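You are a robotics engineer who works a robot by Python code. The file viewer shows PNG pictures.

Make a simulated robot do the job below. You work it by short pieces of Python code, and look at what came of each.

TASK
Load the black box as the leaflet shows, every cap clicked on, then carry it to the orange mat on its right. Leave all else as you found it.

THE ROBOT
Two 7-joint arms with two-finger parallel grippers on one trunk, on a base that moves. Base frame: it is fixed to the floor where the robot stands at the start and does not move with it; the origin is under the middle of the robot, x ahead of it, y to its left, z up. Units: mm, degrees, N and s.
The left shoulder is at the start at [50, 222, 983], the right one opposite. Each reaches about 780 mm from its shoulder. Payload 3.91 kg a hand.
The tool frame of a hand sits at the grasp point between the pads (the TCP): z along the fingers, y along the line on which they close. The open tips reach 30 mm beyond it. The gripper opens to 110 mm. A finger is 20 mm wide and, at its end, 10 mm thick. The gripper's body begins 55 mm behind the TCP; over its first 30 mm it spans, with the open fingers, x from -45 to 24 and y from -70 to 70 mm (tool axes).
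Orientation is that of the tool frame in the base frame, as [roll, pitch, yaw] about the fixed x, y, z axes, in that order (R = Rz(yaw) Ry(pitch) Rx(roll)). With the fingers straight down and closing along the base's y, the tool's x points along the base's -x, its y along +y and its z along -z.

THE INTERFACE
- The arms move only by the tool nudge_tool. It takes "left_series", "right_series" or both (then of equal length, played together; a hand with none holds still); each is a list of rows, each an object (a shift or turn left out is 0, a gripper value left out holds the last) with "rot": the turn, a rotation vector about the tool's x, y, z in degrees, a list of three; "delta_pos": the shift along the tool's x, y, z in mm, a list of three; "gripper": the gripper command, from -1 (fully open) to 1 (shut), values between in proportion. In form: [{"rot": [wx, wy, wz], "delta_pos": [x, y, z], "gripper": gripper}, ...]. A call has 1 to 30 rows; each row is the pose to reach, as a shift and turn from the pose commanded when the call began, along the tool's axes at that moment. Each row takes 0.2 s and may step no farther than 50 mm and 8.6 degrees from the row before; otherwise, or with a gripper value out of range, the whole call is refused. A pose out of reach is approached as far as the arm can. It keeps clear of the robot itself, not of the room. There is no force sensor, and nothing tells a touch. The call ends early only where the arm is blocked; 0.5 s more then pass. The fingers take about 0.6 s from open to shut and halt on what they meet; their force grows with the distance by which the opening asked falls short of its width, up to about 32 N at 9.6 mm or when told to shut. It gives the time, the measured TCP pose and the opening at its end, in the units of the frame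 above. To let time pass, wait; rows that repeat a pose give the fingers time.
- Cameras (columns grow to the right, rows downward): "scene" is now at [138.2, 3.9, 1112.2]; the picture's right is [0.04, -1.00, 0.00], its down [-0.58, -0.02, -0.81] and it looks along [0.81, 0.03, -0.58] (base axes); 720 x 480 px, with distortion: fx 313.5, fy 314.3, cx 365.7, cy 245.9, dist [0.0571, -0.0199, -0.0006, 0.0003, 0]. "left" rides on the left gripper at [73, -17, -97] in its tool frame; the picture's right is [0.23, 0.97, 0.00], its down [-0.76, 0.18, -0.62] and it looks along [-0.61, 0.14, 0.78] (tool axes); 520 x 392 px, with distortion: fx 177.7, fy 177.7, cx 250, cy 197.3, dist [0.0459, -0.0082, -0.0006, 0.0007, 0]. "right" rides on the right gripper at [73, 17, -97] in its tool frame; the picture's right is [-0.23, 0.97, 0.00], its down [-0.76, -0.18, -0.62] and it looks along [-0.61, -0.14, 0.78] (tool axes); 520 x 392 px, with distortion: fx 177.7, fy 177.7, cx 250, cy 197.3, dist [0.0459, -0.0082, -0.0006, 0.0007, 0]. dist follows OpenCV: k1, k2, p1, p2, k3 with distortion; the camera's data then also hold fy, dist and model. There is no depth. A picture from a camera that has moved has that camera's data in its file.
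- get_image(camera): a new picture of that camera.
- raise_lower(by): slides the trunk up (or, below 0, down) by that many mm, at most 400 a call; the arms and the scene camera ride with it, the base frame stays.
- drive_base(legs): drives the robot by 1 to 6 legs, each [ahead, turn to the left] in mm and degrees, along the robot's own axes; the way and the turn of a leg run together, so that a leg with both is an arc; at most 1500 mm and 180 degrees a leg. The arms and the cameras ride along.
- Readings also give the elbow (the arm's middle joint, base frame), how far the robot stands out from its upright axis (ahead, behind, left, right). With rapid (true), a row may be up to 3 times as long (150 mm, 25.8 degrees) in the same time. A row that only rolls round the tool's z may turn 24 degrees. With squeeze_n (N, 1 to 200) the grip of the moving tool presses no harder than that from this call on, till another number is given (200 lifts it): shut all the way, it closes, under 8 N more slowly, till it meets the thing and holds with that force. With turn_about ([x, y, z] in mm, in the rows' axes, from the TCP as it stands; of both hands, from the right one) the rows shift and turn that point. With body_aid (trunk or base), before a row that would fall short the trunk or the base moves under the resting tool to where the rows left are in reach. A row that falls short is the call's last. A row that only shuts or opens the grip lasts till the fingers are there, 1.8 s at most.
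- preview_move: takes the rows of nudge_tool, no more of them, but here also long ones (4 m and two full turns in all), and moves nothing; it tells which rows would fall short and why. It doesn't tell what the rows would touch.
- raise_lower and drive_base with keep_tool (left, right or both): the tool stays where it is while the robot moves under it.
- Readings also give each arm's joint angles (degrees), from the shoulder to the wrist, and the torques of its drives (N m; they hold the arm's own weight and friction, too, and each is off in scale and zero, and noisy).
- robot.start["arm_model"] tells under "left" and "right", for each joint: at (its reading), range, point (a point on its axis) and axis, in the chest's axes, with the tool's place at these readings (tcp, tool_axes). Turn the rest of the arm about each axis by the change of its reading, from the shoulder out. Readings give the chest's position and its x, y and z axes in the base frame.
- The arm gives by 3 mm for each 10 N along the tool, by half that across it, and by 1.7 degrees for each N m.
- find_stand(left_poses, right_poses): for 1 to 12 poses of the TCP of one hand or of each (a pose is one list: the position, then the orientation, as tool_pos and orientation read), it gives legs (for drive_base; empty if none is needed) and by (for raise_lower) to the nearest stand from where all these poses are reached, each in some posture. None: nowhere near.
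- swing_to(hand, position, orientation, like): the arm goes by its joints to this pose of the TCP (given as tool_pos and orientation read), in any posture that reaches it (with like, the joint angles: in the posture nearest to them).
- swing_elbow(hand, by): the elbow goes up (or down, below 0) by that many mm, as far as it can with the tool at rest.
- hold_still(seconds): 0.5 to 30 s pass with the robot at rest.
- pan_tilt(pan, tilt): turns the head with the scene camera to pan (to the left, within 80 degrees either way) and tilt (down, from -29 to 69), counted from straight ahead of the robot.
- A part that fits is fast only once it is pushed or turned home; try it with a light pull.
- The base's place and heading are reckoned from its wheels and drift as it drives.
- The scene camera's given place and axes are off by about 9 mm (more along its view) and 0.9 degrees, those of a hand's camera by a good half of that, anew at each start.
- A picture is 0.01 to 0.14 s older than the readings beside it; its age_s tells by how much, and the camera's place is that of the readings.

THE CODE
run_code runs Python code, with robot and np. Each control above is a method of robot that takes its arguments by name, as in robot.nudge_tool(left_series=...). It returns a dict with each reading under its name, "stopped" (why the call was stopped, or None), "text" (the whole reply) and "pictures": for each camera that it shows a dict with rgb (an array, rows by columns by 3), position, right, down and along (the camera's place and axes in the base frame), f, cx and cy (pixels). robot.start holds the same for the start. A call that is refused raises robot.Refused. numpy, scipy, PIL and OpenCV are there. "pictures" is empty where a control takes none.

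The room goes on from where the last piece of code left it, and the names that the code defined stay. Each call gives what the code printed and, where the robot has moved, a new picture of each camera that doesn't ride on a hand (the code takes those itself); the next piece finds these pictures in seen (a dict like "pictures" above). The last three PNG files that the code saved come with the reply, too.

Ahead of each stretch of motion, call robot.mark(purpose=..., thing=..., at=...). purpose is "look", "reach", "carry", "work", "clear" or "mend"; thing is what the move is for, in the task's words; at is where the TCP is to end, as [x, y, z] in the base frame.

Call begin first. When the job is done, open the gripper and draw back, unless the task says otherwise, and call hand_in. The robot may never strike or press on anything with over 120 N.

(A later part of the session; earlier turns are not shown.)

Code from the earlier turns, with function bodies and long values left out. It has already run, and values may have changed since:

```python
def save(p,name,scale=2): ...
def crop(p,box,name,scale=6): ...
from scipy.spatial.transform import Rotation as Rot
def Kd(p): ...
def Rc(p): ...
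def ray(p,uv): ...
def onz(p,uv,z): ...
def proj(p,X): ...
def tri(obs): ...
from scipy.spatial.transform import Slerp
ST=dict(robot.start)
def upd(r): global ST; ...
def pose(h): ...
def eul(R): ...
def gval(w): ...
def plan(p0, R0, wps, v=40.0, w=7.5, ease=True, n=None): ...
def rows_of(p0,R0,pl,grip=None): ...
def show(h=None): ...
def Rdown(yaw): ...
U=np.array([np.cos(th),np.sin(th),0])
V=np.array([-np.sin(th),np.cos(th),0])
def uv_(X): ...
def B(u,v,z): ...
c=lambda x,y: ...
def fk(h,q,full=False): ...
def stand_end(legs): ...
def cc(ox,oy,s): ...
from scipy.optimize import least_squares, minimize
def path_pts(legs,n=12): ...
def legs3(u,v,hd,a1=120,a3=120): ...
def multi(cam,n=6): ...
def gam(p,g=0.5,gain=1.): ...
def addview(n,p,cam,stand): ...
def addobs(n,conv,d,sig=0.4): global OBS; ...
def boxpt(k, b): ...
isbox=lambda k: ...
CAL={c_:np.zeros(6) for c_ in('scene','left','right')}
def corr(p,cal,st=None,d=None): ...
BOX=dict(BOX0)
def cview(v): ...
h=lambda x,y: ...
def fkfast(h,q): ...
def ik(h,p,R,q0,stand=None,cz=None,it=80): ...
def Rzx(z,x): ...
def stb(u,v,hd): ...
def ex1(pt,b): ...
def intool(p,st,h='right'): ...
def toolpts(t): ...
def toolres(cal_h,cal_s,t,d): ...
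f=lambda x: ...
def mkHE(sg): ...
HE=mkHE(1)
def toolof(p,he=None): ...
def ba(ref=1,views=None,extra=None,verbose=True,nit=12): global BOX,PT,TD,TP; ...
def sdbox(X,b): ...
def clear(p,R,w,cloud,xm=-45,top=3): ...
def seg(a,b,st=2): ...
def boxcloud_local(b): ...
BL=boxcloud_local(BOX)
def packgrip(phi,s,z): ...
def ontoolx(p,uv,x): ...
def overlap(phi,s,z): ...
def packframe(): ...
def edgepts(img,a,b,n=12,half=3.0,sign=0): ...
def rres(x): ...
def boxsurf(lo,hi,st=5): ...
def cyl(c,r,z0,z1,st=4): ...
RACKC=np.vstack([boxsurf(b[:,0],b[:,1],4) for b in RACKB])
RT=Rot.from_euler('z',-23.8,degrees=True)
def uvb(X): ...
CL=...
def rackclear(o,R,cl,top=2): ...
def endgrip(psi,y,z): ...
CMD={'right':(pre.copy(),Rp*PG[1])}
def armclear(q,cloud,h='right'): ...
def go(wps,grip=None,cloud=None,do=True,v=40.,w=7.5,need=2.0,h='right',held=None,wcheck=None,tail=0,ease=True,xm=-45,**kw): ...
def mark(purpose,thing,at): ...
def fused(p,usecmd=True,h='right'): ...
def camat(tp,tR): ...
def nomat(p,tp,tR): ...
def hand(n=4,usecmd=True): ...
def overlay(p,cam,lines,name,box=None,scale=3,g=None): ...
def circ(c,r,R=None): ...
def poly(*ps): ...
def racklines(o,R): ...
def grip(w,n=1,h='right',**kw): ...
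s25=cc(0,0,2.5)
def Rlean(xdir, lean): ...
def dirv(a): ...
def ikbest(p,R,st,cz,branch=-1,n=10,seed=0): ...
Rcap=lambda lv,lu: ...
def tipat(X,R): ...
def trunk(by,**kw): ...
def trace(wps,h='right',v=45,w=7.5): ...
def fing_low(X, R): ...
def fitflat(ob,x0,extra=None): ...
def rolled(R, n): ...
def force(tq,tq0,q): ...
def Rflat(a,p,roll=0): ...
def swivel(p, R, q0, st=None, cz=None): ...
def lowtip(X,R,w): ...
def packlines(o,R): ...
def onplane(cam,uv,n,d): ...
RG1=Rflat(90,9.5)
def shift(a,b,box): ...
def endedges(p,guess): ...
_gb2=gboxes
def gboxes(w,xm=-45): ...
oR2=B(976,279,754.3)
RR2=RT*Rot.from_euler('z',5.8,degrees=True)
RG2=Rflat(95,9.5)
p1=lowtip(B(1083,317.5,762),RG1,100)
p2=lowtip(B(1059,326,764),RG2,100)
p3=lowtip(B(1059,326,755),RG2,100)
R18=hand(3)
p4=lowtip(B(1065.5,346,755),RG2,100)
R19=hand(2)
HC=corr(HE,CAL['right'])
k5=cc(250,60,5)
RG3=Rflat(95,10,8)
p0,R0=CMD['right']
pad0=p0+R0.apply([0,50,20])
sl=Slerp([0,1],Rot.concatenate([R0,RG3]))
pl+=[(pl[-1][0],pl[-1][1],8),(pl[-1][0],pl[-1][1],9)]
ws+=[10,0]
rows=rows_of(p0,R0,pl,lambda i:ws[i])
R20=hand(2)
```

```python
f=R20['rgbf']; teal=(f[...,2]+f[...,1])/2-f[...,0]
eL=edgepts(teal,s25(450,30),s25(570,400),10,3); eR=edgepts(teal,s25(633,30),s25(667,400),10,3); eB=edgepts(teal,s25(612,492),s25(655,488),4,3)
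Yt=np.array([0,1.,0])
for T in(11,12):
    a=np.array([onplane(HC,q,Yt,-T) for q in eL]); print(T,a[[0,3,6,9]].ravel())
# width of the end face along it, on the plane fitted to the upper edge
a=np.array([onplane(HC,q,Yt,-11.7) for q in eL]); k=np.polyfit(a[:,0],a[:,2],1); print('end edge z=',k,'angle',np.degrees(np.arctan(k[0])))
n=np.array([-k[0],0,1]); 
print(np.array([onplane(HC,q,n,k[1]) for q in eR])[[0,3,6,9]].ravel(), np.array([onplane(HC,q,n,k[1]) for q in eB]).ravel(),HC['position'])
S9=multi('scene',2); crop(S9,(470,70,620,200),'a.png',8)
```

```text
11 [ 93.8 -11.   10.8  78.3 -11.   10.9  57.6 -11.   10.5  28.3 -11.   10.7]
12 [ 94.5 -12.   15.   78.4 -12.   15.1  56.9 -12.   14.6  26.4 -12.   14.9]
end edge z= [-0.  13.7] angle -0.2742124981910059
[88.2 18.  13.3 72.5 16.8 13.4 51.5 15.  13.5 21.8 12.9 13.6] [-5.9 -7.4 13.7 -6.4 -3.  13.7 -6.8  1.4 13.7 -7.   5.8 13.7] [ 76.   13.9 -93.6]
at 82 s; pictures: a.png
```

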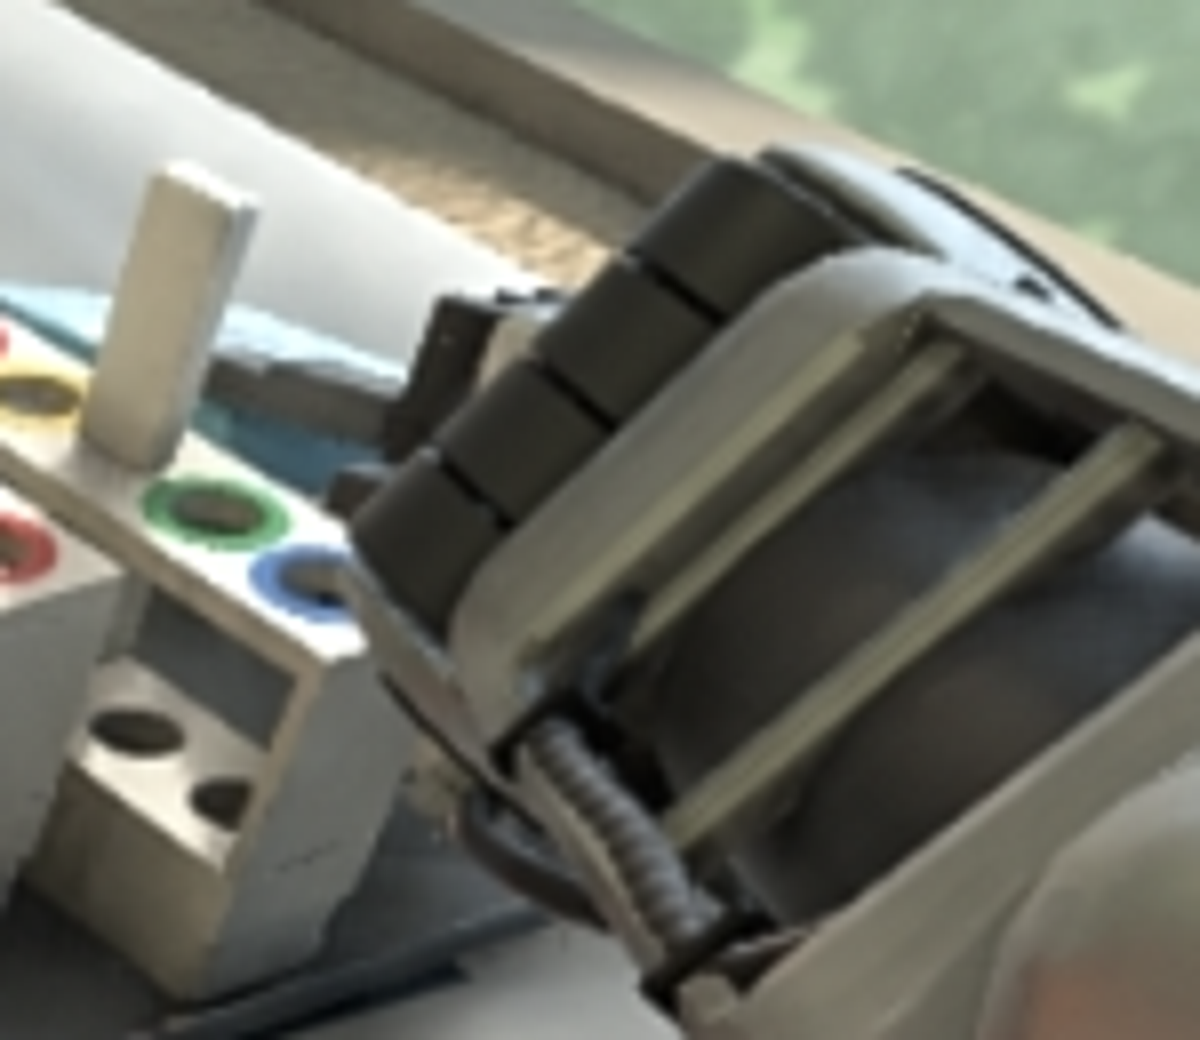

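```python
TPK=22.5
PKC=boxsurf((-TPK/2,0,0),(TPK/2,178,112),3)     # origin: middle of the right lower edge
c14,s14=np.cos(np.radians(15)),np.sin(np.radians(15))
Rtp=Rot.from_matrix(np.array([[0,1,0],[s14,0,c14],[c14,0,-s14]]).T); ptp=np.array([-6,0,16.5])
p0,R0=CMD['right']; print('now',uv_(p0+R0.apply(ptp)),(RT.inv()*R0*Rtp).as_euler('ZXY',degrees=True))
def Rpack(a,p,rho): return RT*Rot.from_euler('ZXY',[a-90,-p,rho],degrees=True)
def handof(o,R): Rh=R*Rtp.inv(); return o-Rh.apply(ptp),Rh
rimu=lambda v:1107-(v-320)*0.065
def ground(X):
    u,v=X@U,X@V; d=u-rimu(v); vl=470+(u-1100)*0.05
    g=np.where((d<0)&(v<vl),754.3,751.); return np.where(((d>-3)&(d<4)&(v<vl+3))|((np.abs(v-vl)<4)&(d<4)),765.3,g)
rim=np.vstack([seg(a,b,3) for z in(757,765.5) for a,b in(((1117,180,z),(1099,470,z)),((1117,180,z),(686,148,z)),((686,148,z),(668,440,z)),((668,440,z),(1099,470,z)))]); CL['rim']=uvb(rim)
CL['floor']=uvb(np.array([[u,v,754.3] for u in range(1010,1104,4) for v in range(184,400,4)]))
CL['capY']=np.vstack([cyl(B(966,424,0),15,754,770),cyl(B(1018,412,0),15,754,770)])
CH={k:CL[k] for k in('rim','rack2','table','floor','capY')}
WP=[]
for u,v,z,a,rho in[(1066,300,815,83,98),(1069,272,814,86,96),(1070,268,811,88,82),(1072,266,807,90,65),(1073,266,801,91,45),(1072,266,793,92,22),(1071,266,785,92,0)]:
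    o=B(u,v,z); best=None
    for p in np.arange(25,0,-0.25):
        X=Rpack(a,p,rho).apply(PKC)+o
        if (X[:,2]-ground(X)).min()>=3: best=p;break
    ph,Rh=handof(o,Rpack(a,best,rho)); WP.append((ph,Rh)); print(rho,best,uv_(o+Rpack(a,best,rho).apply([0,178,0])),clear(ph,Rh,23,CH,top=2))
o=B(1071,266,785); ph,Rh=WP[-1]; print('hand pitch',np.degrees(np.arcsin(-Rh.apply([0,0,1])[2])))
Rf=Rlean(dirv(92),90-34); gp=np.array([2,0,22.]); G0=ph+Rh.apply(gp); G1=G0-[0,0,785-754.3]+1.5*V; pf=G1-Rf.apply(gp); print(uv_(G0),clear(pf,Rf,30,CH,top=4))
trace(WP+[(pf,Rf)],v=15,w=6)
```

```text
now [1064.9  339.   817.2] [-10.2 -11.7  95.1]
98 10.75 [1087.3  473.6  781.8] [(4.6, 'body', 'rim'), (9.2, 'rail', 'floor')]
96 10.5 [1081.2  446.6  781.6] [(0.9, 'body', 'rim'), (1.8, 'rail', 'rim')]
82 11.0 [1076.1  442.6  777. ] [(4.9, 'rail', 'rim'), (10.2, 'body', 'rim')]
65 12.5 [1072.   439.8  768.5] [(7.7, 'rail', 'rim'), (16.8, 'body', 'rim')]
45 11.5 [1070.   440.4  765.5] [(9.9, 'rail', 'rim'), (19.5, 'body', 'rim')]
22 10.0 [1065.9  441.2  762.1] [(13.3, 'rail', 'rack2'), (15.3, 'body', 'rack2')]
0 8.75 [1064.9  441.8  757.9] [(7.1, 'body', 'rack2'), (7.1, 'rail', 'rack2')]
hand pitch 23.75
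[1070.7  274.3  790.1] [(-4.3, 'tip+', 'floor'), (-4.3, 'tip-', 'floor'), (-0.6, 'tip-', 'table'), (0.2, 'tip+', 'table')]
0.19 [ 70.  44. 130.  40. -13. -73. 163.] 0.0 9 [854.  26. 980.]
0.57 [ 69.  44. 130.  43. -12. -78. 163.] 0.0 9 [854.  26. 978.]
0.95 [ 69.  45. 130.  45. -12. -82. 163.] 0.0 9 [855.  25. 977.]
1.45 [ 69.  45. 130.  47. -13. -85. 162.] 0.0 10 [859.  22. 977.]
1.98 [ 68.  46. 130.  48. -14. -89. 161.] 0.0 11 [863.  19. 976.]
2.39 [ 67.  46. 128.  47. -13. -89. 157.] 0.0 15 [863.  18. 974.]
2.8 [ 66.  46. 126.  47. -13. -90. 153.] 0.0 19 [863.  17. 972.]
3.17 [ 66.  46. 123.  47. -12. -90. 149.] 0.0 23 [862.  17. 971.]
3.5 [ 65.  45. 121.  47. -12. -90. 146.] 0.0 25 [861.  17. 969.]
3.83 [ 64.  45. 118.  47. -11. -90. 142.] 0.0 25 [860.  18. 967.]
4.15 [ 64.  44. 116.  48. -10. -89. 138.] 0.0 26 [857.  19. 965.]
4.44 [ 63.  43. 114.  49.  -9. -89. 133.] 0.0 26 [853.  20. 961.]
4.73 [ 62.  42. 112.  50.  -7. -89. 129.] 0.0 26 [849.  21. 957.]
5.02 [ 61.  41. 110.  51.  -5. -89. 124.] 0.0 26 [844.  21. 952.]
5.27 [ 60.  39. 108.  53.  -3. -88. 120.] 0.0 27 [838.  22. 947.]
5.52 [ 58.  38. 106.  55.  -0. -88. 116.] 0.0 27 [833.  23. 940.]
5.77 [ 57.  36. 104.  56.   2. -87. 111.] 0.0 28 [827.  22. 933.]
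6.03 [ 55.  35. 102.  58.   5. -87. 107.] 0.0 28 [821.  21. 925.]
6.29 [ 53.  33. 100.  60.   8. -85. 103.] 0.0 30 [814.  19. 916.]
6.56 [ 51.  31.  98.  62.  11. -84.  99.] 0.0 31 [808.  17. 907.]
6.83 [ 49.  30.  96.  63.  14. -83.  95.] 0.0 32 [801.  13. 898.]
7.19 [ 47.  29.  94.  64.  15. -81.  94.] 0.0 34 [799.   9. 891.]
7.73 [ 46.  29.  91.  62.  12. -79.  97.] 0.0 36 [802.   6. 888.]
8.0 [ 45.  30.  89.  60.  10. -78.  99.] 0.0 37 [805.   4. 887.]
at 82 s; pictures: none, as the robot has not moved
```

```python
WP=[]
for u,v,z,a,rho in[(1066,305,818,83,96),(1069,274,819,86,92),(1071,270,816,88,80),(1073,268,810,90,64),(1075,268,802,91,45),(1074,268,794,92,22),(1073,268,786,92,0)]:
    o=B(u,v,z)
    for p in np.arange(25,0,-0.25):
        X=Rpack(a,p,rho).apply(PKC)+o
        if (X[:,2]-ground(X)).min()>=2.5: break
    WP.append(handof(o,Rpack(a,p,rho)))
mark('mend','cold pack',WP[-1][0])
r=go(WP,cloud=CH,need=3,v=15,w=6)
R21=hand(2); overlay(R21,R21['cam'],[],'b.png',None,2.5)
S9=multi('scene',2); crop(S9,(420,50,620,220),'a.png',6)
```

```text
clear (9.2, 'body', 'rack2', 7.0) arm 31 jm 10
err [ 0.8 -0.7  0.7] 0.6 w 23.7 q [ 62.2  32.  107.8  63.4  -2.4 -82.7  79.9] cz 1061.3
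at 87 s; pictures: scene, b.png, a.png
```

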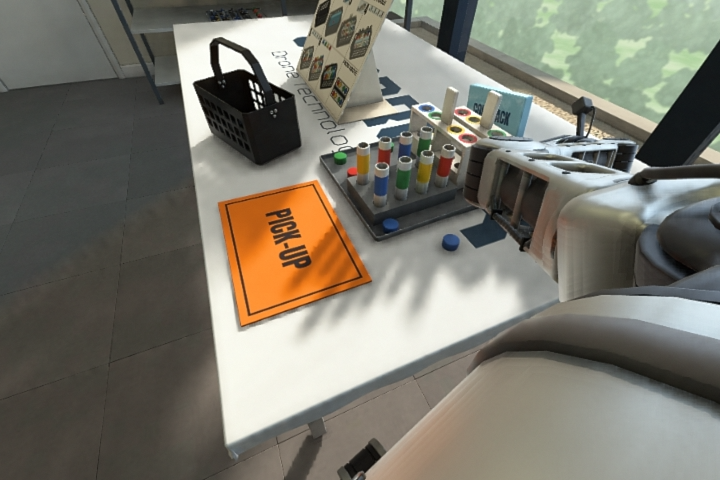

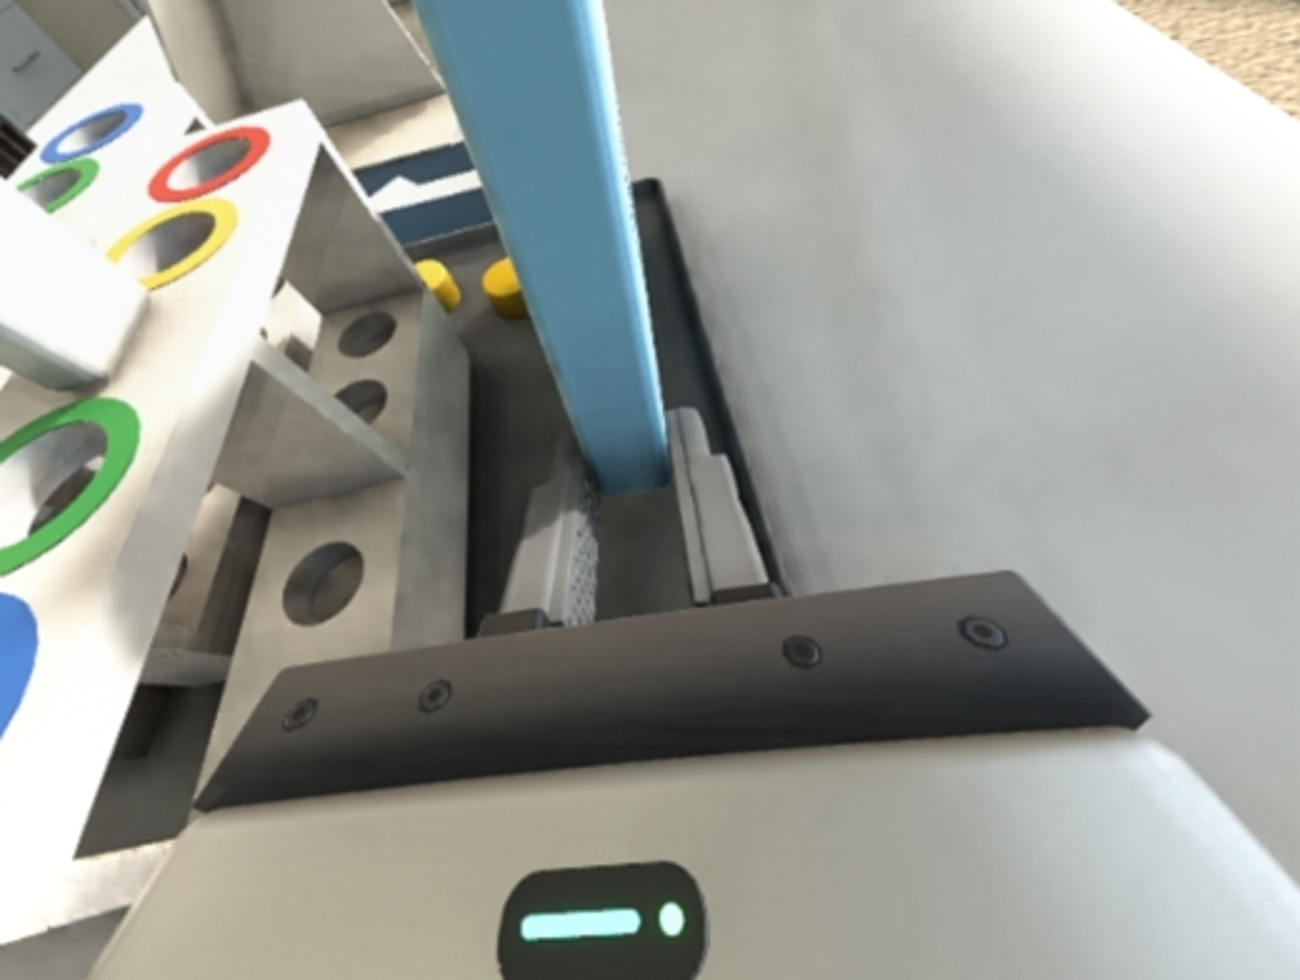

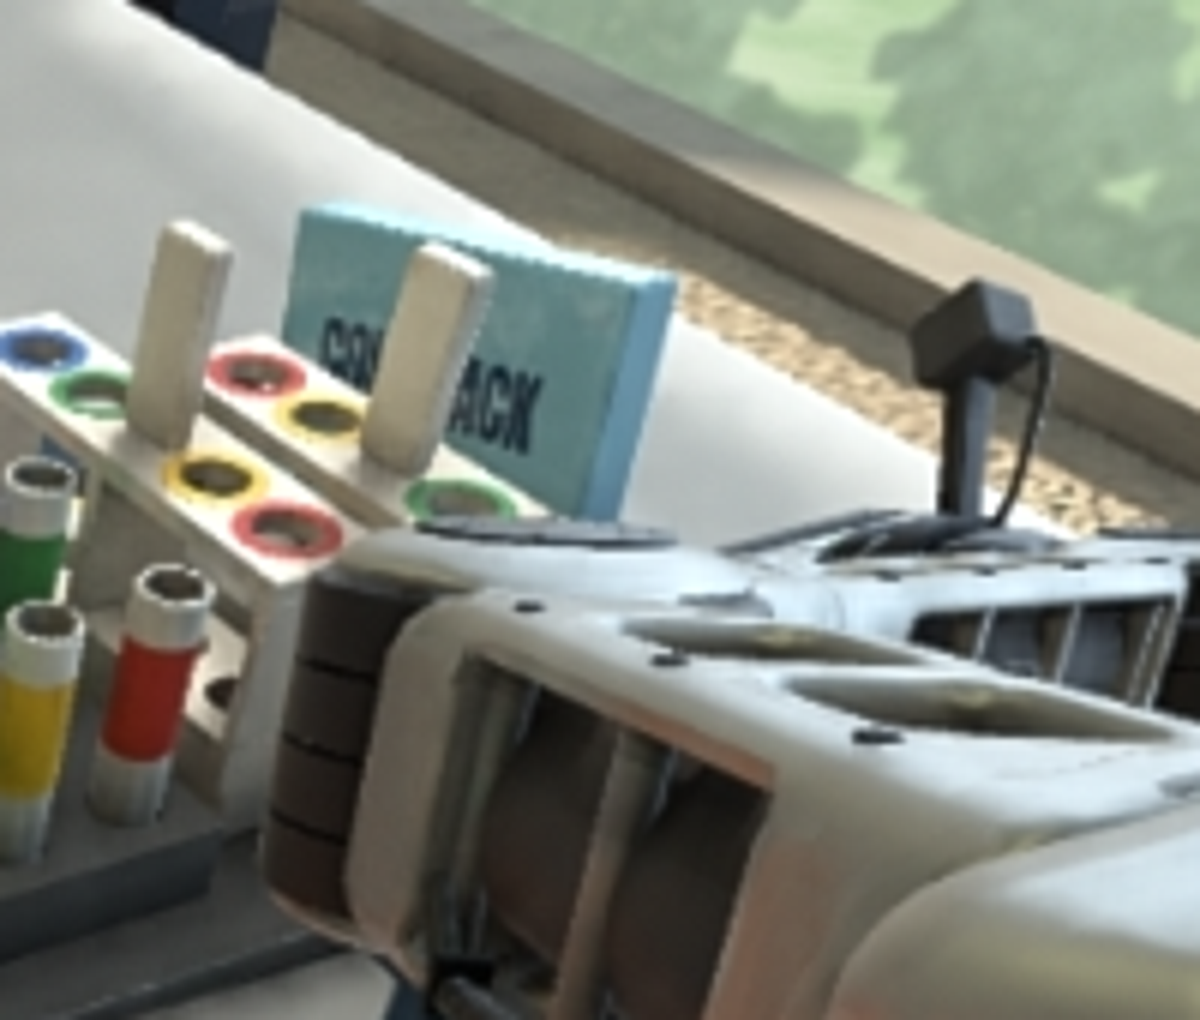

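```python
p0,R0=CMD['right']; Rf=Rlean(dirv(92),90-30); gp=np.array([2,0,22.]); G0=p0+R0.apply(gp)
pf=G0+1.0*V-Rf.apply(gp); low=(pf+Rf.apply([-10,0,30]))[2]; pf=pf+[0,0,756.0-low]; print(uv_(G0),uv_(pf+Rf.apply(gp)),clear(pf,Rf,28,CH,top=5))
mark('mend','cold pack',pf)
r=go([(pf,Rf)],v=7,w=2)
rows=[{'gripper':gval(w)} for w in(18,21,23,25,28,30)]
r=upd(robot.nudge_tool(right_series=rows)); print(ST['right_width'])
R22=hand(3); overlay(R22,R22['cam'],[],'b.png',None,2.5)
S9=multi('scene',2); crop(S9,(420,50,620,220),'a.png',6)
```

```text
[1072.7  276.3  791. ] [1072.7  277.3  770.4] [(2.0, 'tip+', 'floor'), (2.2, 'tip-', 'floor'), (7.1, 'motor', 'rim'), (7.1, 'tip+', 'table'), (7.5, 'tip-', 'table')]
err [-0.2 -1.3  0.5] 1.5 w 23.9 q [ 60.8  31.7 106.6  61.3  -5.6 -79.6  82.1] cz 1061.3
30.1
at 90 s; pictures: scene, b.png, a.png
```

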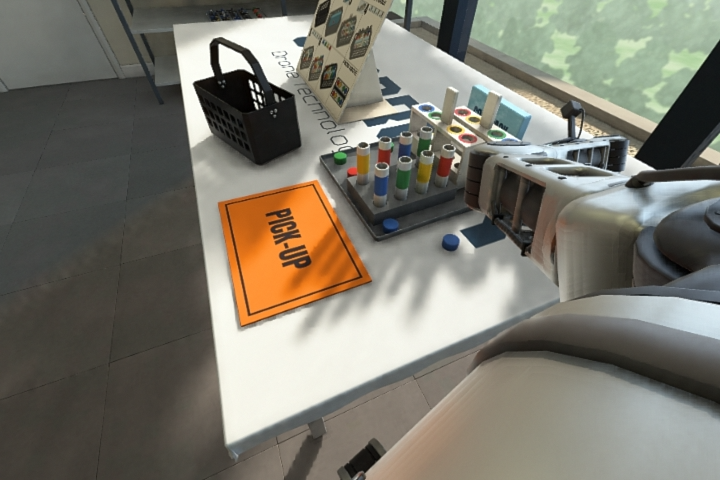

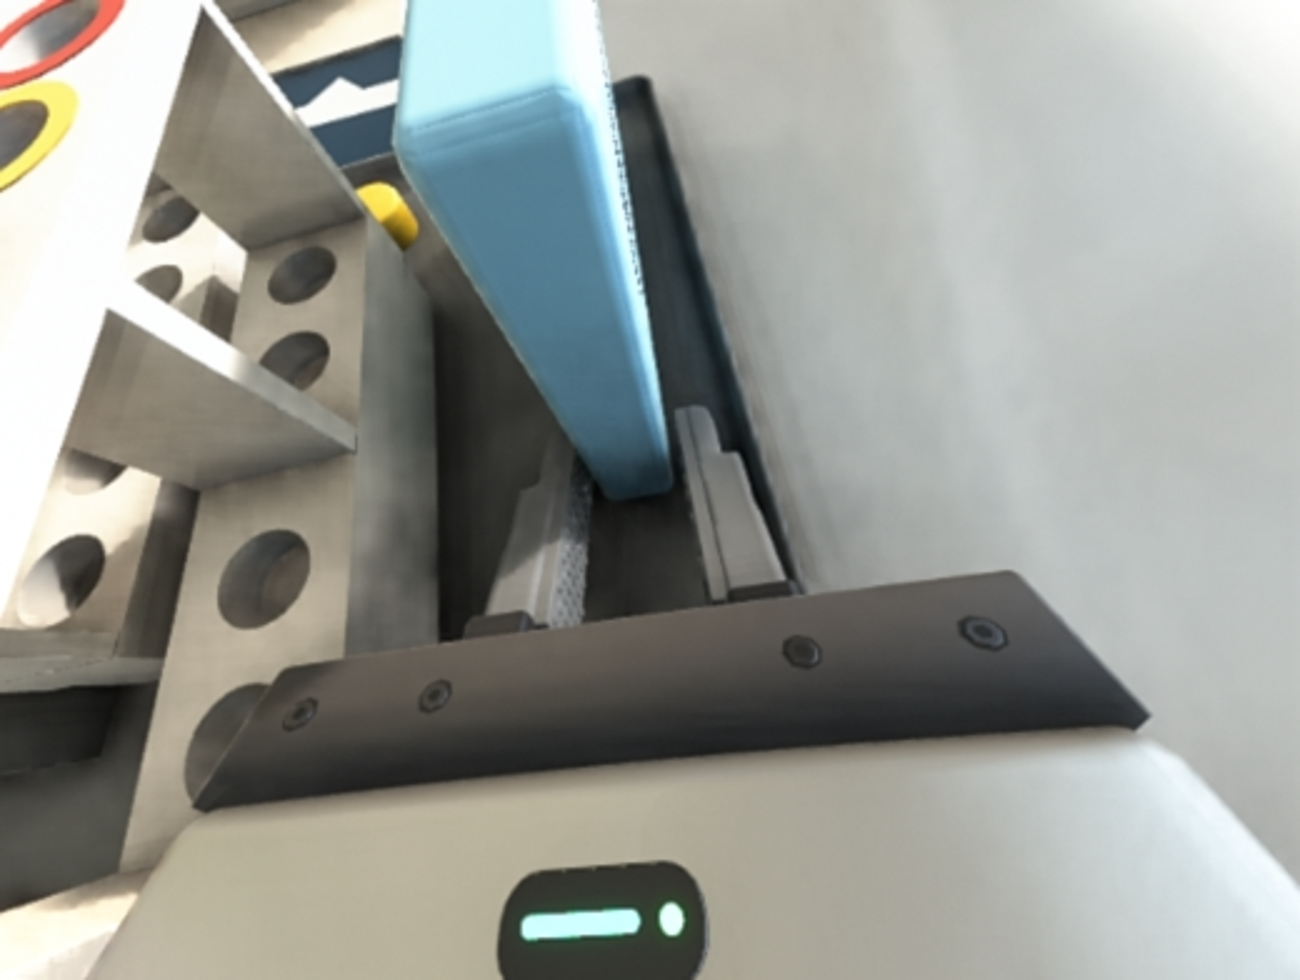

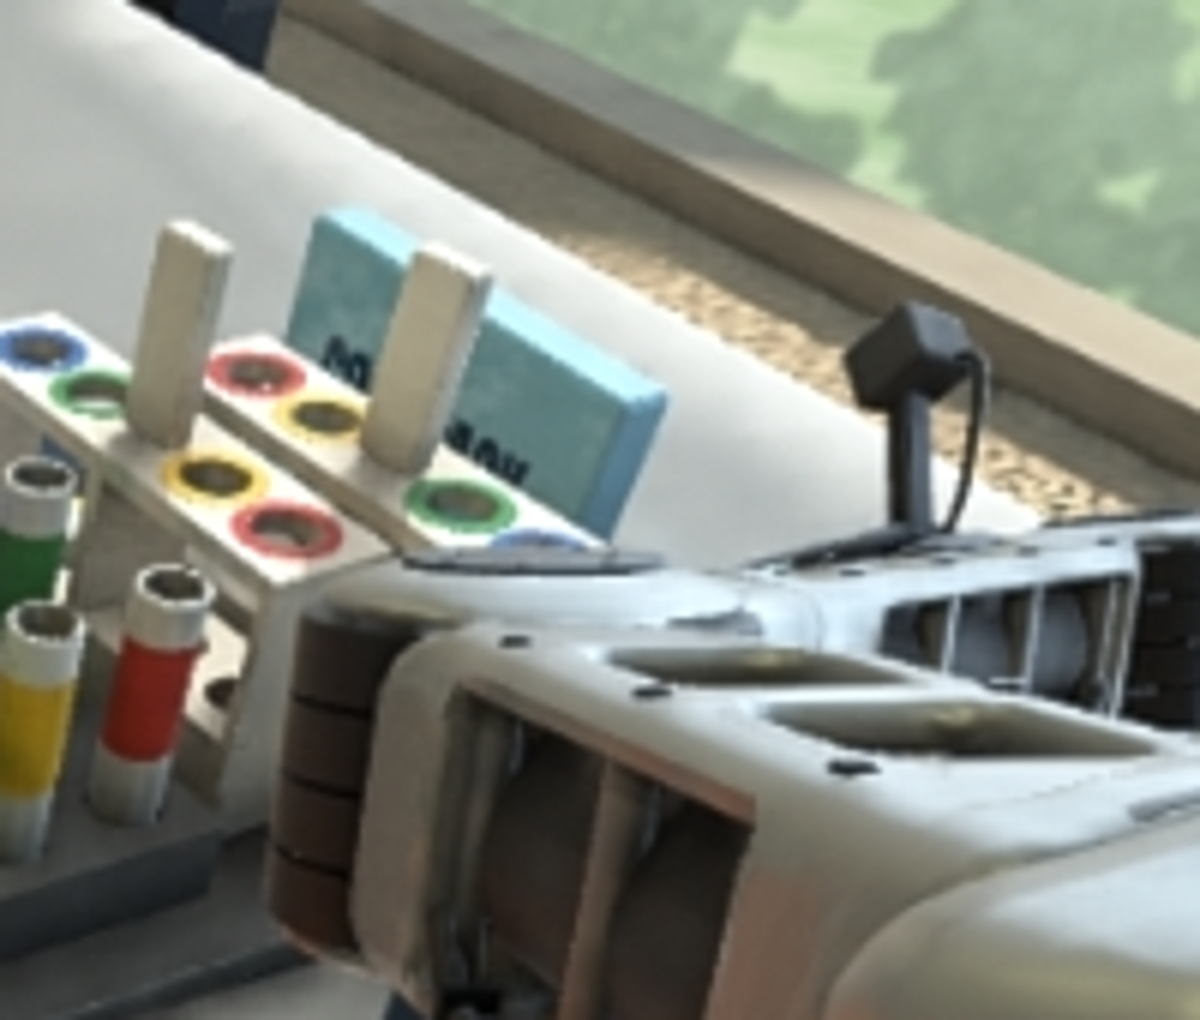

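```python
f=R22['rgbf']; teal=(f[...,2]+f[...,1])/2-f[...,0]
eN=edgepts(teal,s25(415,190),s25(560,420),8,3); eF=edgepts(teal,s25(606,60),s25(668,440),8,3); eT=edgepts(teal,s25(408,10),s25(397,110),4,3); eB=edgepts(teal,s25(620,498),s25(660,492),3,2.5)
def sil_res(cam,pts,o,R,hs,r=3.5):
    # distance of each ray from a rounded box (zero where it grazes it)
    out=[]
    for q in pts:
        c,v=ray(cam,q); c=R.inv().apply(c-o); v=R.inv().apply(v); t=np.arange(40,900 if np.linalg.norm(c)>400 else 400,0.5)
        out.append(sdbox(c+t[:,None]*v,np.array([[-h+r,h-r] for h in hs])).min()-r)
    return np.array(out)
s9=corr(S9,CAL['scene']); k9=cc(420,50,6); g=S9['rgbf']; teal9=(g[...,2]+g[...,1])/2-g[...,0]
e9=np.vstack([edgepts(teal9,k9(520,298),k9(650,378),4,2.5),edgepts(teal9,k9(662,420),k9(618,525),4,2.5),edgepts(teal9,k9(312,235),k9(292,320),3,2.5),edgepts(teal9,k9(375,215),k9(405,232),2,2.5)])
def fr(x):
    R=RT*Rot.from_euler('z',x[3],degrees=True); o=B(*x[:3]); hs=[x[4]/2,89,56]
    return np.r_[sil_res(R22['cam'],np.vstack([eN,eF,eT,eB]),o,R,hs)/0.4,sil_res(s9,e9,o,R,hs)/1.5,(x[2]-56-754.3)/1.]
s=least_squares(fr,[1070,357,810,2,24],diff_step=1e-4,x_scale=1); print(s.x,s.fun); oPk=B(*s.x[:3]); RPu=RT*Rot.from_euler('z',s.x[3],degrees=True)
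```

```text
[1070.5  356.6  810.1    2.    23.8] [-0.3 -0.1 -0.  -0.  -0.1 -0.  -0.5  0.2  1.   0.7  0.5  0.1 -0.1 -0.5 -1.  -1.5 -0.2 -0.4 -0.6 -0.6 -0.2 -0.3  0.3  0.6  0.5  0.4  0.5  0.6  0.7
  0.5  0.4  0.2  2.6  5.   1.8  0.5 -0.2]
at 90 s; pictures: none, as the robot has not moved
```

```python
from scipy.spatial import cKDTree
BLr={k:v[v[:,1]<-20] for k,v in BL.items()}
def mincl(p,R,w,cloud):
    o=[]
    for n,X in cloud.items():
        Xl=R.inv().apply(X-p); Xl=Xl[(np.abs(Xl[:,0])<110)&(Xl[:,2]<40)]
        o.append(min(float(sdbox(Xl,b).min()) for b in gboxes(w).values()))
    return o
def placepose(tau,psi,d,sh=0):
    Rp=Rot.from_euler('z',-psi,degrees=True)*Rot.from_euler('y',-tau,degrees=True); return np.array([-d,-sh,3+10*np.sin(np.radians(tau))]),Rp
res=[]
for phi,s_,z in[(15,78,96),(22,72,96),(28,68,96),(28,68,92),(35,62,96),(35,62,92),(42,56,94),(48,49,94),(22,76,100)]:
    pg,Rg=packgrip(phi,s_,z); ov=overlap(phi,s_,z)
    for tau,psi in((6,0),(8,0),(7,6),(7,12)):
        best=None
        for d in np.arange(-8,30,1.0):
            o,Rp=placepose(tau,psi,d); c=mincl(o+Rp.apply(pg),Rp*Rg,24,BLr)
            if best is None or min(c)>best[0]: best=(round(min(c),1),d,np.round(c,1).tolist())
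        print(phi,s_,z,ov[:2],tau,psi,best)
```

```text
15 78 96 (242, 79) 6 0 (-1.8, np.float64(29.0), [-1.8, -1.5])
15 78 96 (242, 79) 8 0 (-1.6, np.float64(20.0), [-1.6, -0.7])
15 78 96 (242, 79) 7 6 (-1.0, np.float64(17.0), [-1.0, -0.7])
15 78 96 (242, 79) 7 12 (2.6, np.float64(29.0), [3.7, 2.6])
22 72 96 (300, 76) 6 0 (0.5, np.float64(22.0), [0.5, 1.5])
22 72 96 (300, 76) 8 0 (0.7, np.float64(18.0), [0.7, 1.2])
22 72 96 (300, 76) 7 6 (1.0, np.float64(11.0), [1.1, 1.0])
22 72 96 (300, 76) 7 12 (1.4, np.float64(29.0), [7.3, 1.4])
28 68 96 (317, 73) 6 0 (1.5, np.float64(22.0), [2.3, 1.5])
28 68 96 (317, 73) 8 0 (2.0, np.float64(17.0), [2.0, 2.2])
28 68 96 (317, 73) 7 6 (2.0, np.float64(9.0), [2.0, 3.0])
28 68 96 (317, 73) 7 12 (3.0, np.float64(0.0), [3.5, 3.0])
28 68 92 (404, 74) 6 0 (1.5, np.float64(22.0), [1.6, 1.5])
28 68 92 (404, 74) 8 0 (1.5, np.float64(17.0), [1.5, 2.2])
28 68 92 (404, 74) 7 6 (1.8, np.float64(10.0), [2.3, 1.8])
28 68 92 (404, 74) 7 12 (1.9, np.float64(0.0), [1.9, 2.5])
35 62 96 (342, 68) 6 0 (1.5, np.float64(22.0), [2.1, 1.5])
35 62 96 (342, 68) 8 0 (1.8, np.float64(17.0), [1.8, 2.2])
35 62 96 (342, 68) 7 6 (2.0, np.float64(10.0), [2.7, 2.0])
35 62 96 (342, 68) 7 12 (3.2, np.float64(0.0), [3.3, 3.2])
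35 62 92 (440, 69) 6 0 (1.5, np.float64(22.0), [1.7, 1.5])
35 62 92 (440, 69) 8 0 (1.2, np.float64(18.0), [2.2, 1.2])
35 62 92 (440, 69) 7 6 (1.8, np.float64(10.0), [2.3, 1.8])
35 62 92 (440, 69) 7 12 (2.6, np.float64(0.0), [2.9, 2.6])
42 56 94 (430, 65) 6 0 (1.5, np.float64(22.0), [1.5, 1.5])
42 56 94 (430, 65) 8 0 (1.2, np.float64(18.0), [2.1, 1.2])
42 56 94 (430, 65) 7 6 (1.8, np.float64(10.0), [2.2, 1.8])
42 56 94 (430, 65) 7 12 (2.8, np.float64(0.0), [2.8, 2.8])
48 49 94 (477, 60) 6 0 (1.4, np.float64(22.0), [1.4, 1.5])
48 49 94 (477, 60) 8 0 (1.2, np.float64(18.0), [1.9, 1.2])
48 49 94 (477, 60) 7 6 (1.8, np.float64(10.0), [2.0, 1.8])
48 49 94 (477, 60) 7 12 (2.6, np.float64(0.0), [2.6, 2.7])
22 76 100 (198, 78) 6 0 (1.8, np.float64(22.0), [2.0, 1.8])
22 76 100 (198, 78) 8 0 (1.8, np.float64(17.0), [1.8, 2.2])
22 76 100 (198, 78) 7 6 (1.7, np.float64(9.0), [1.7, 2.6])
22 76 100 (198, 78) 7 12 (2.4, np.float64(0.0), [3.2, 2.4])
at 90 s; pictures: none, as the robot has not moved
```

```python
PG=packgrip(40,58,94); ob_=oPk-[0,0,56]
pg=ob_+RPu.apply(PG[0]); Rg=RPu*PG[1]; p0,R0=CMD['right']
CP=dict(CH,pack=RPu.apply(boxsurf((-12,-89,0),(12,89,112),3))+ob_)
pm=p0+[0,0,18]+RPu.apply([RPu.inv().apply(pg-p0)[0],0,0])
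mark('reach','cold pack',pg)
r=go([(pm,R0,12),(pg,Rg,22)],grip=lambda s:30 if s<0.9 else 42,cloud=CP,need=0.3)
R23=hand(2); overlay(R23,R23['cam'],[RPu.apply(poly((12,89,112),(12,-89,112),(-12,-89,112),(-12,89,112),(12,89,112)))+ob_],'b.png',None,2.5)
```

```text
clear (2.8, 'tip+', 'pack', 0.6) arm 54 jm 30
err [ 1.2 -0.  -0.5] 0.0 w 42.1 q [ 72.4  34.5  82.3  56.2 -29.5 -84.9 106. ] cz 1061.3
at 92 s; pictures: scene, b.png
```

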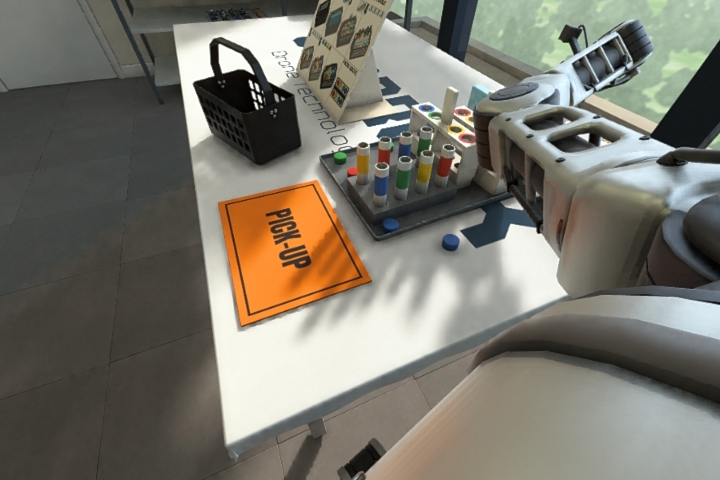

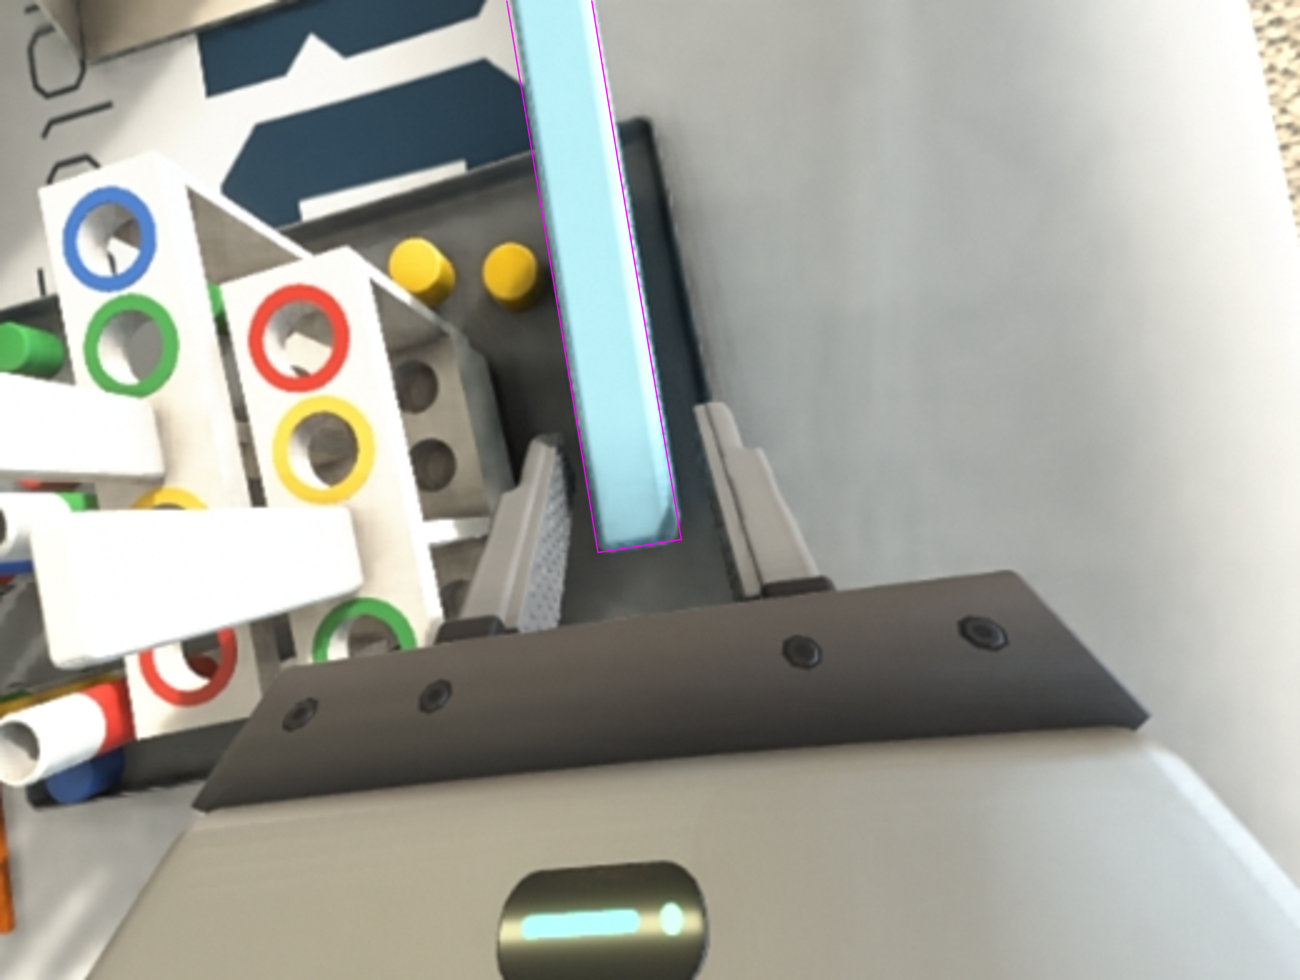

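```python
grip(0)
mark('carry','cold pack',CMD['right'][0]+[0,0,140])
trunk(140)
R24=hand(2); print(ST['right_joint torques'])
overlay(R24,HC,[PG[1].inv().apply(poly((12,89,112),(12,-89,112),(-12,-89,112),(-12,89,112),(12,89,112))-PG[0])],'b.png',None,2.5)
def robpt(x,y,z):
    X,Y,hd=ST['robot x, y, heading']; return Rot.from_euler('z',hd,degrees=True).apply([x,y,0])+[X,Y,z]
p0,R0=CMD['right']; Rc_=Rot.from_euler('z',56,degrees=True)*R0; pc=robpt(320,-290,1120)
wp=[(p0+[0,0,70]-70*V-20*U,Rot.from_euler('z',6,degrees=True)*R0),(pc,Rc_)]
trace(wp,v=40)
s3,s4=cview('S3'),cview('S4')
print('front edge',[uv_(onz(s3,h(*q),751)) for q in((0,697),(820,846))],[uv_(onz(s4,q,751)) for q in((248,459),(183,50))])
```

```text
width 23.6
trunk 139.10000000000014 err [ 2.1  0.4 -2. ]
[10.58, 4.06, -5.67, 1.87, 1.05, 0.16, -0.03]
0.19 [ 76.  33.  84.  62. -33. -89. 102.] 0.0 26 [ 801.   60. 1143.]
0.57 [ 80.  31.  83.  70. -38. -95.  96.] 0.0 20 [ 791.   67. 1161.]
0.95 [  87.   30.   84.   77.  -46. -100.   88.] 0.0 15 [ 784.   72. 1191.]
1.08 [  95.   25.   88.   85.  -56. -101.   78.] 0.0 14 [ 759.   78. 1225.]
1.18 [104.  20.  92.  93. -66. -98.  68.] 0.0 17 [ 736.   76. 1266.]
1.28 [113.  15.  96. 100. -75. -95.  59.] 0.0 20 [ 716.   66. 1306.]
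1.37 [119.  11.  99. 107. -82. -92.  52.] 0.0 23 [ 699.   52. 1339.]
1.47 [125.   7. 102. 113. -87. -90.  47.] 0.0 25 [ 681.   37. 1364.]
1.57 [129.   3. 104. 119. -90. -88.  43.] 0.0 25 [ 661.   22. 1382.]
1.66 [132.  -2. 107. 124. -93. -87.  40.] 0.0 20 [ 640.    6. 1397.]
1.76 [135.  -7. 109. 129. -96. -86.  37.] 0.0 15 [ 617.  -13. 1408.]
1.86 [139. -12. 113. 134. -97. -85.  36.] 0.0 10 [ 595.  -34. 1418.]
1.95 [144. -17. 118. 137. -99. -83.  36.] 0.0 6 [ 576.  -62. 1429.]
2.0 [ 148.  -19.  122.  139. -100.  -81.   36.] 0.0 4 [ 571.  -80. 1438.]
front edge [array([ 362.9, 1139.6,  751. ]), array([383.3, 465. , 751. ])] [array([406.2, -78.9, 751. ]), array([ 352.9, 1674. ,  751. ])]
at 95 s; pictures: scene, b.png
```

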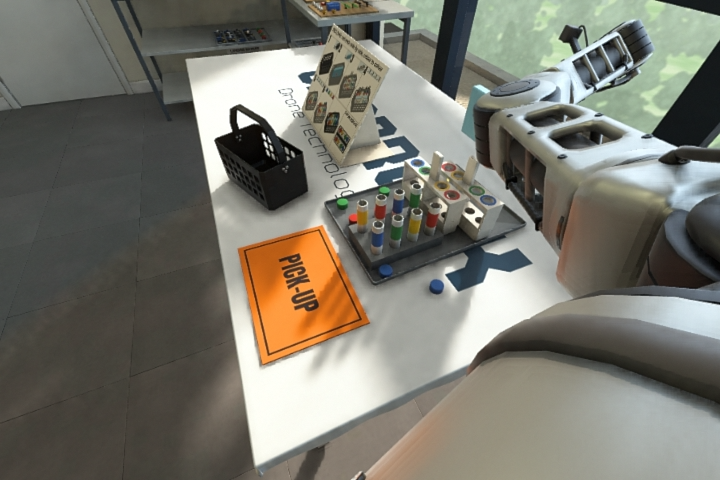

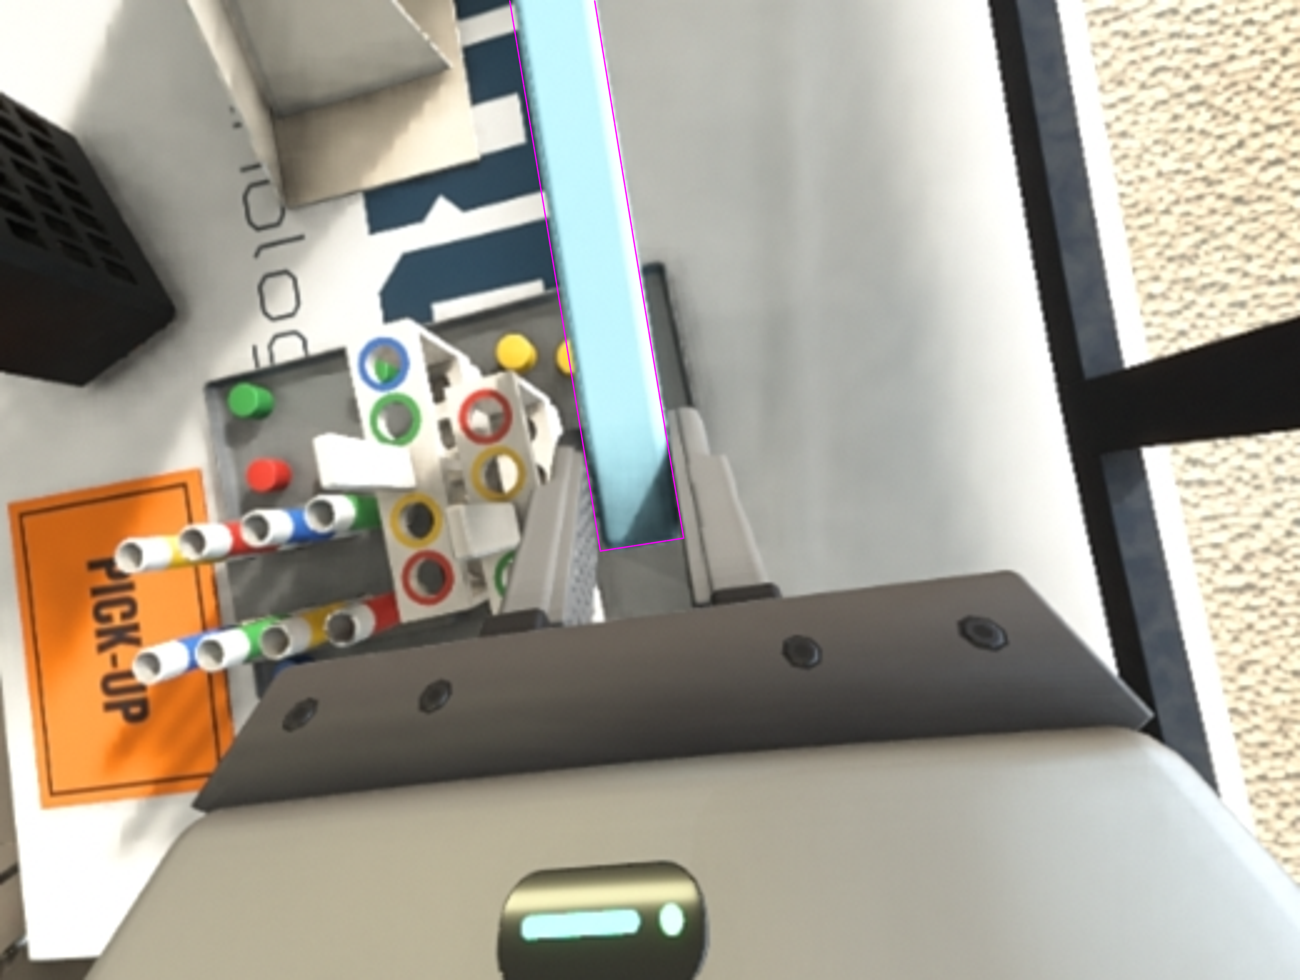

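```python
def boxframe(b=None):
    b=b or BOX; return np.array([b['x'],b['y'],b['z']]),Rot.from_euler('z',b['yaw'],degrees=True)
ob0,Rb0=boxframe(); print(uv_(ob0))
o,Rp=placepose(6,13,1); Ppl=(ob0+Rb0.apply(o+Rp.apply(PG[0])),Rb0*Rp*PG[1])
def ikout(p,R,st,cz,seeds=([0,80,0,90,80,-80,0],[0,80,0,90,80,-80,110],[0,80,0,90,80,-80,-110])):
    o=[ik('right',p,R,s,st,cz,it=45) for s in seeds]; o=[a for a in o if a[1]<0.5]
    if not o: return None
    q,e,m,el=max(o,key=lambda a:a[2]); return np.round(q).astype(int).tolist(),round(m),np.round(uv_(el)).astype(int).tolist()
for st_ in((142,376,58),(142,420,52)):
  st=stb(*st_); print(st_)
  for cz in(1200,1120):
    print(' cz',cz,'pack',ikout(*Ppl,st,cz),ikout(Ppl[0]+[0,0,150],Ppl[1],st,cz))
    print('  tube far',ikout(*tipat(B(856,222,850),Rlean(dirv(270),0)),st,cz),'near',ikout(*tipat(B(713,222,950),Rlean(dirv(270),0)),st,cz))
    for y in(-72,72):
        print('  insert',y,[ikout(*tipat(ob0+Rb0.apply([-36,y,z]),Rlean(dirv(295),0)),st,cz) for z in(127,240)])
    print('  rack2',ikout(*tipat(B(974,282,900),Rlean(U,18)),st,cz),'capY',ikout(*tipat(B(1018,412,760),Rlean(dirv(10),32)),st,cz-100))
```

```text
[538.5 585.8 749.1]
(142, 376, 58)
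 cz 1200 pack ([-8, 88, -39, 130, 28, -21, -153], 14, [616, 154, 1176]) None
  tube far ([-28, 72, 28, 62, 77, -81, -67], 34, [587, 129, 1119]) near ([-52, 50, 71, 111, 72, -108, -50], 7, [490, 59, 1087])
  insert -72 [([38, 68, -55, 128, 67, -90, -2], 16, [632, 233, 1106]), ([-33, 122, 26, 133, 103, -64, -2], 11, [622, 257, 1329])]
  insert 72 [([68, 41, -84, 110, 72, -88, 11], 27, [628, 391, 1115]), ([93, 43, -92, 113, 92, -89, 13], 26, [639, 398, 1212])]
  rack2 ([34, 76, -33, 45, 73, -67, -158], 14, [632, 199, 1143]) capY ([55, 60, -57, 31, 68, -47, -159], 13, [643, 288, 1015])
 cz 1120 pack ([-19, 24, 25, 140, 57, -89, 145], 4, [430, 172, 861]) None
  tube far ([-34, 73, 47, 68, 72, -95, -66], 20, [586, 122, 1050]) near None
  insert -72 [([60, 72, -63, 132, 82, -95, 1], 12, [645, 239, 1073]), ([-22, 120, 32, 129, 116, -78, -6], 15, [610, 231, 1262])]
  insert 72 [([86, 43, -90, 113, 86, -89, 13], 26, [639, 398, 1104]), ([109, 42, -96, 111, 106, -92, 11], 23, [630, 393, 1195])]
  rack2 ([-41, 102, 18, 49, 106, -62, -157], 15, [634, 198, 1160]) capY ([60, 67, -55, 44, 64, -58, -155], 17, [647, 259, 965])
(142, 420, 52)
 cz 1200 pack ([-27, 23, 18, 130, 56, -76, 130], 14, [377, 165, 949]) None
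  tube far ([-8, 81, -4, 57, 89, -75, -71], 40, [587, 152, 1147]) near ([-50, 55, 67, 107, 72, -107, -54], 8, [476, 76, 1093])
  insert -72 [([38, 67, -56, 130, 67, -90, -6], 14, [614, 228, 1105]), ([-33, 122, 26, 135, 103, -64, -5], 9, [607, 253, 1330])]
  insert 72 [([69, 40, -86, 114, 71, -88, 10], 27, [626, 390, 1115]), ([94, 41, -93, 117, 93, -89, 13], 26, [637, 396, 1215])]
  rack2 ([61, 39, 66, 38, -37, -78, 162], 10, [627, 355, 1099]) capY ([61, 32, 64, 25, -35, -53, 165], 7, [618, 388, 991])
 cz 1120 pack ([-22, 30, 24, 140, 63, -86, 143], 4, [423, 165, 878]) None
  tube far ([-26, 80, 30, 63, 81, -89, -70], 26, [579, 140, 1077]) near None
  insert -72 [([-38, 124, 24, 134, 97, -58, -2], 10, [613, 271, 1246]), ([-22, 120, 33, 131, 117, -77, -10], 13, [592, 227, 1263])]
  insert 72 [([87, 41, -91, 117, 86, -88, 13], 27, [637, 397, 1107]), ([110, 41, -95, 115, 107, -91, 11], 24, [627, 391, 1199])]
  rack2 ([70, 39, 61, 43, -41, -87, 161], 11, [635, 365, 1052]) capY ([70, 26, 69, 40, -44, -64, 158], 14, [616, 423, 938])
at 95 s; pictures: none, as the robot has not moved
```

```python
st3=stb(142,300,56)
o,Rp=placepose(0,0,35); Phv=(ob0+Rb0.apply(o+Rp.apply(PG[0])),Rb0*Rp*PG[1])
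def torob(p,R,st): Z=Rot.from_euler('z',st[2],degrees=True); return Z.inv().apply(p-[st[0],st[1],0]),Z.inv()*R
def fromrob(p,R,st=None):
    st=st or ST['robot x, y, heading']; Z=Rot.from_euler('z',st[2],degrees=True); return Z.apply(p)+[st[0],st[1],0],Z*R
pr,Rr=torob(Phv[0]*[1,1,0]+[0,0,1105],Phv[1],st3); print(pr); pc,Rc_=fromrob(pr,Rr)
for x in swivel(pc,Rc_,[0,40,10,130,60,-80,130]): print(x)
print('place'); 
for x in swivel(*Ppl,[-20,30,10,125,60,-70,130],st3,1200): print(x)
def jointpath(q0,q1,n=16):
    x,y,hd=ST['robot x, y, heading']; Z=Rot.from_euler('z',hd,degrees=True); out=[]
    for t in np.linspace(0,1,n):
        X,A,pts,_=fkfast('right',np.array(q0)*(1-t)+t*np.array(q1)); out.append((Z.apply(X)+[x,y,ST['chest position'][2]],Z*Rot.from_matrix(A),Z.apply(pts[3])+[x,y,ST['chest position'][2]]))
    return out
print(ST['right_joint angles'])
```

```text
[ 388.8 -217.1 1105. ]
(-10, [152, 75, -147, 127, 116, -47, 159], 0, [953, -80, 1269])
(-9, [144, 78, -138, 127, 113, -50, 161], 9, [955, -78, 1254])
(-8, [134, 79, -127, 127, 111, -53, 162], 10, [956, -76, 1241])
(-7, [124, 80, -116, 127, 110, -55, 163], 9, [957, -74, 1231])
(-6, [114, 81, -105, 127, 109, -56, 164], 8, [957, -72, 1223])
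(-5, [104, 81, -94, 127, 108, -58, 165], 7, [957, -71, 1215])
(-4, [94, 81, -83, 127, 107, -59, 165], 7, [956, -70, 1207])
(-3, [84, 81, -72, 127, 106, -61, 166], 6, [956, -68, 1199])
(-2, [74, 80, -62, 127, 104, -63, 166], 6, [955, -67, 1191])
(-1, [64, 79, -51, 127, 103, -65, 167], 5, [953, -65, 1180])
(1, [46, 74, -29, 127, 99, -71, 168], 4, [945, -59, 1149])
(2, [38, 69, -19, 127, 97, -77, 169], 3, [935, -54, 1123])
(3, [34, 62, -11, 127, 93, -85, 170], 2, [918, -47, 1091])
(4, [32, 53, -5, 127, 89, -94, 170], 2, [892, -40, 1058])
(5, [31, 44, 1, 127, 84, -103, 169], 3, [858, -33, 1027])
(6, [32, 35, 5, 127, 79, -112, 168], 3, [819, -26, 1004])
place
(-6, [1, 57, -26, 122, 48, -49, 172], 0, [568, 97, 1031])
(-5, [-3, 52, -19, 122, 48, -53, 167], 5, [549, 96, 1009])
(-4, [-6, 44, -12, 122, 48, -60, 161], 11, [519, 100, 981])
(-3, [-8, 35, -6, 122, 46, -67, 153], 19, [485, 110, 954])
(-2, [-9, 25, 0, 122, 44, -73, 146], 22, [448, 128, 931])
(-1, [-8, 16, 6, 122, 40, -80, 139], 22, [412, 152, 915])
(1, [-5, -2, 16, 122, 32, -91, 123], 21, [347, 216, 902])
(2, [-2, -11, 22, 122, 26, -95, 115], 12, [320, 251, 906])
(3, [2, -18, 28, 122, 21, -99, 107], 5, [299, 287, 915])
[73.3, 34.3, 83.3, 56.3, -30.9, -84.6, 105.2]
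at 95 s; pictures: none, as the robot has not moved
```

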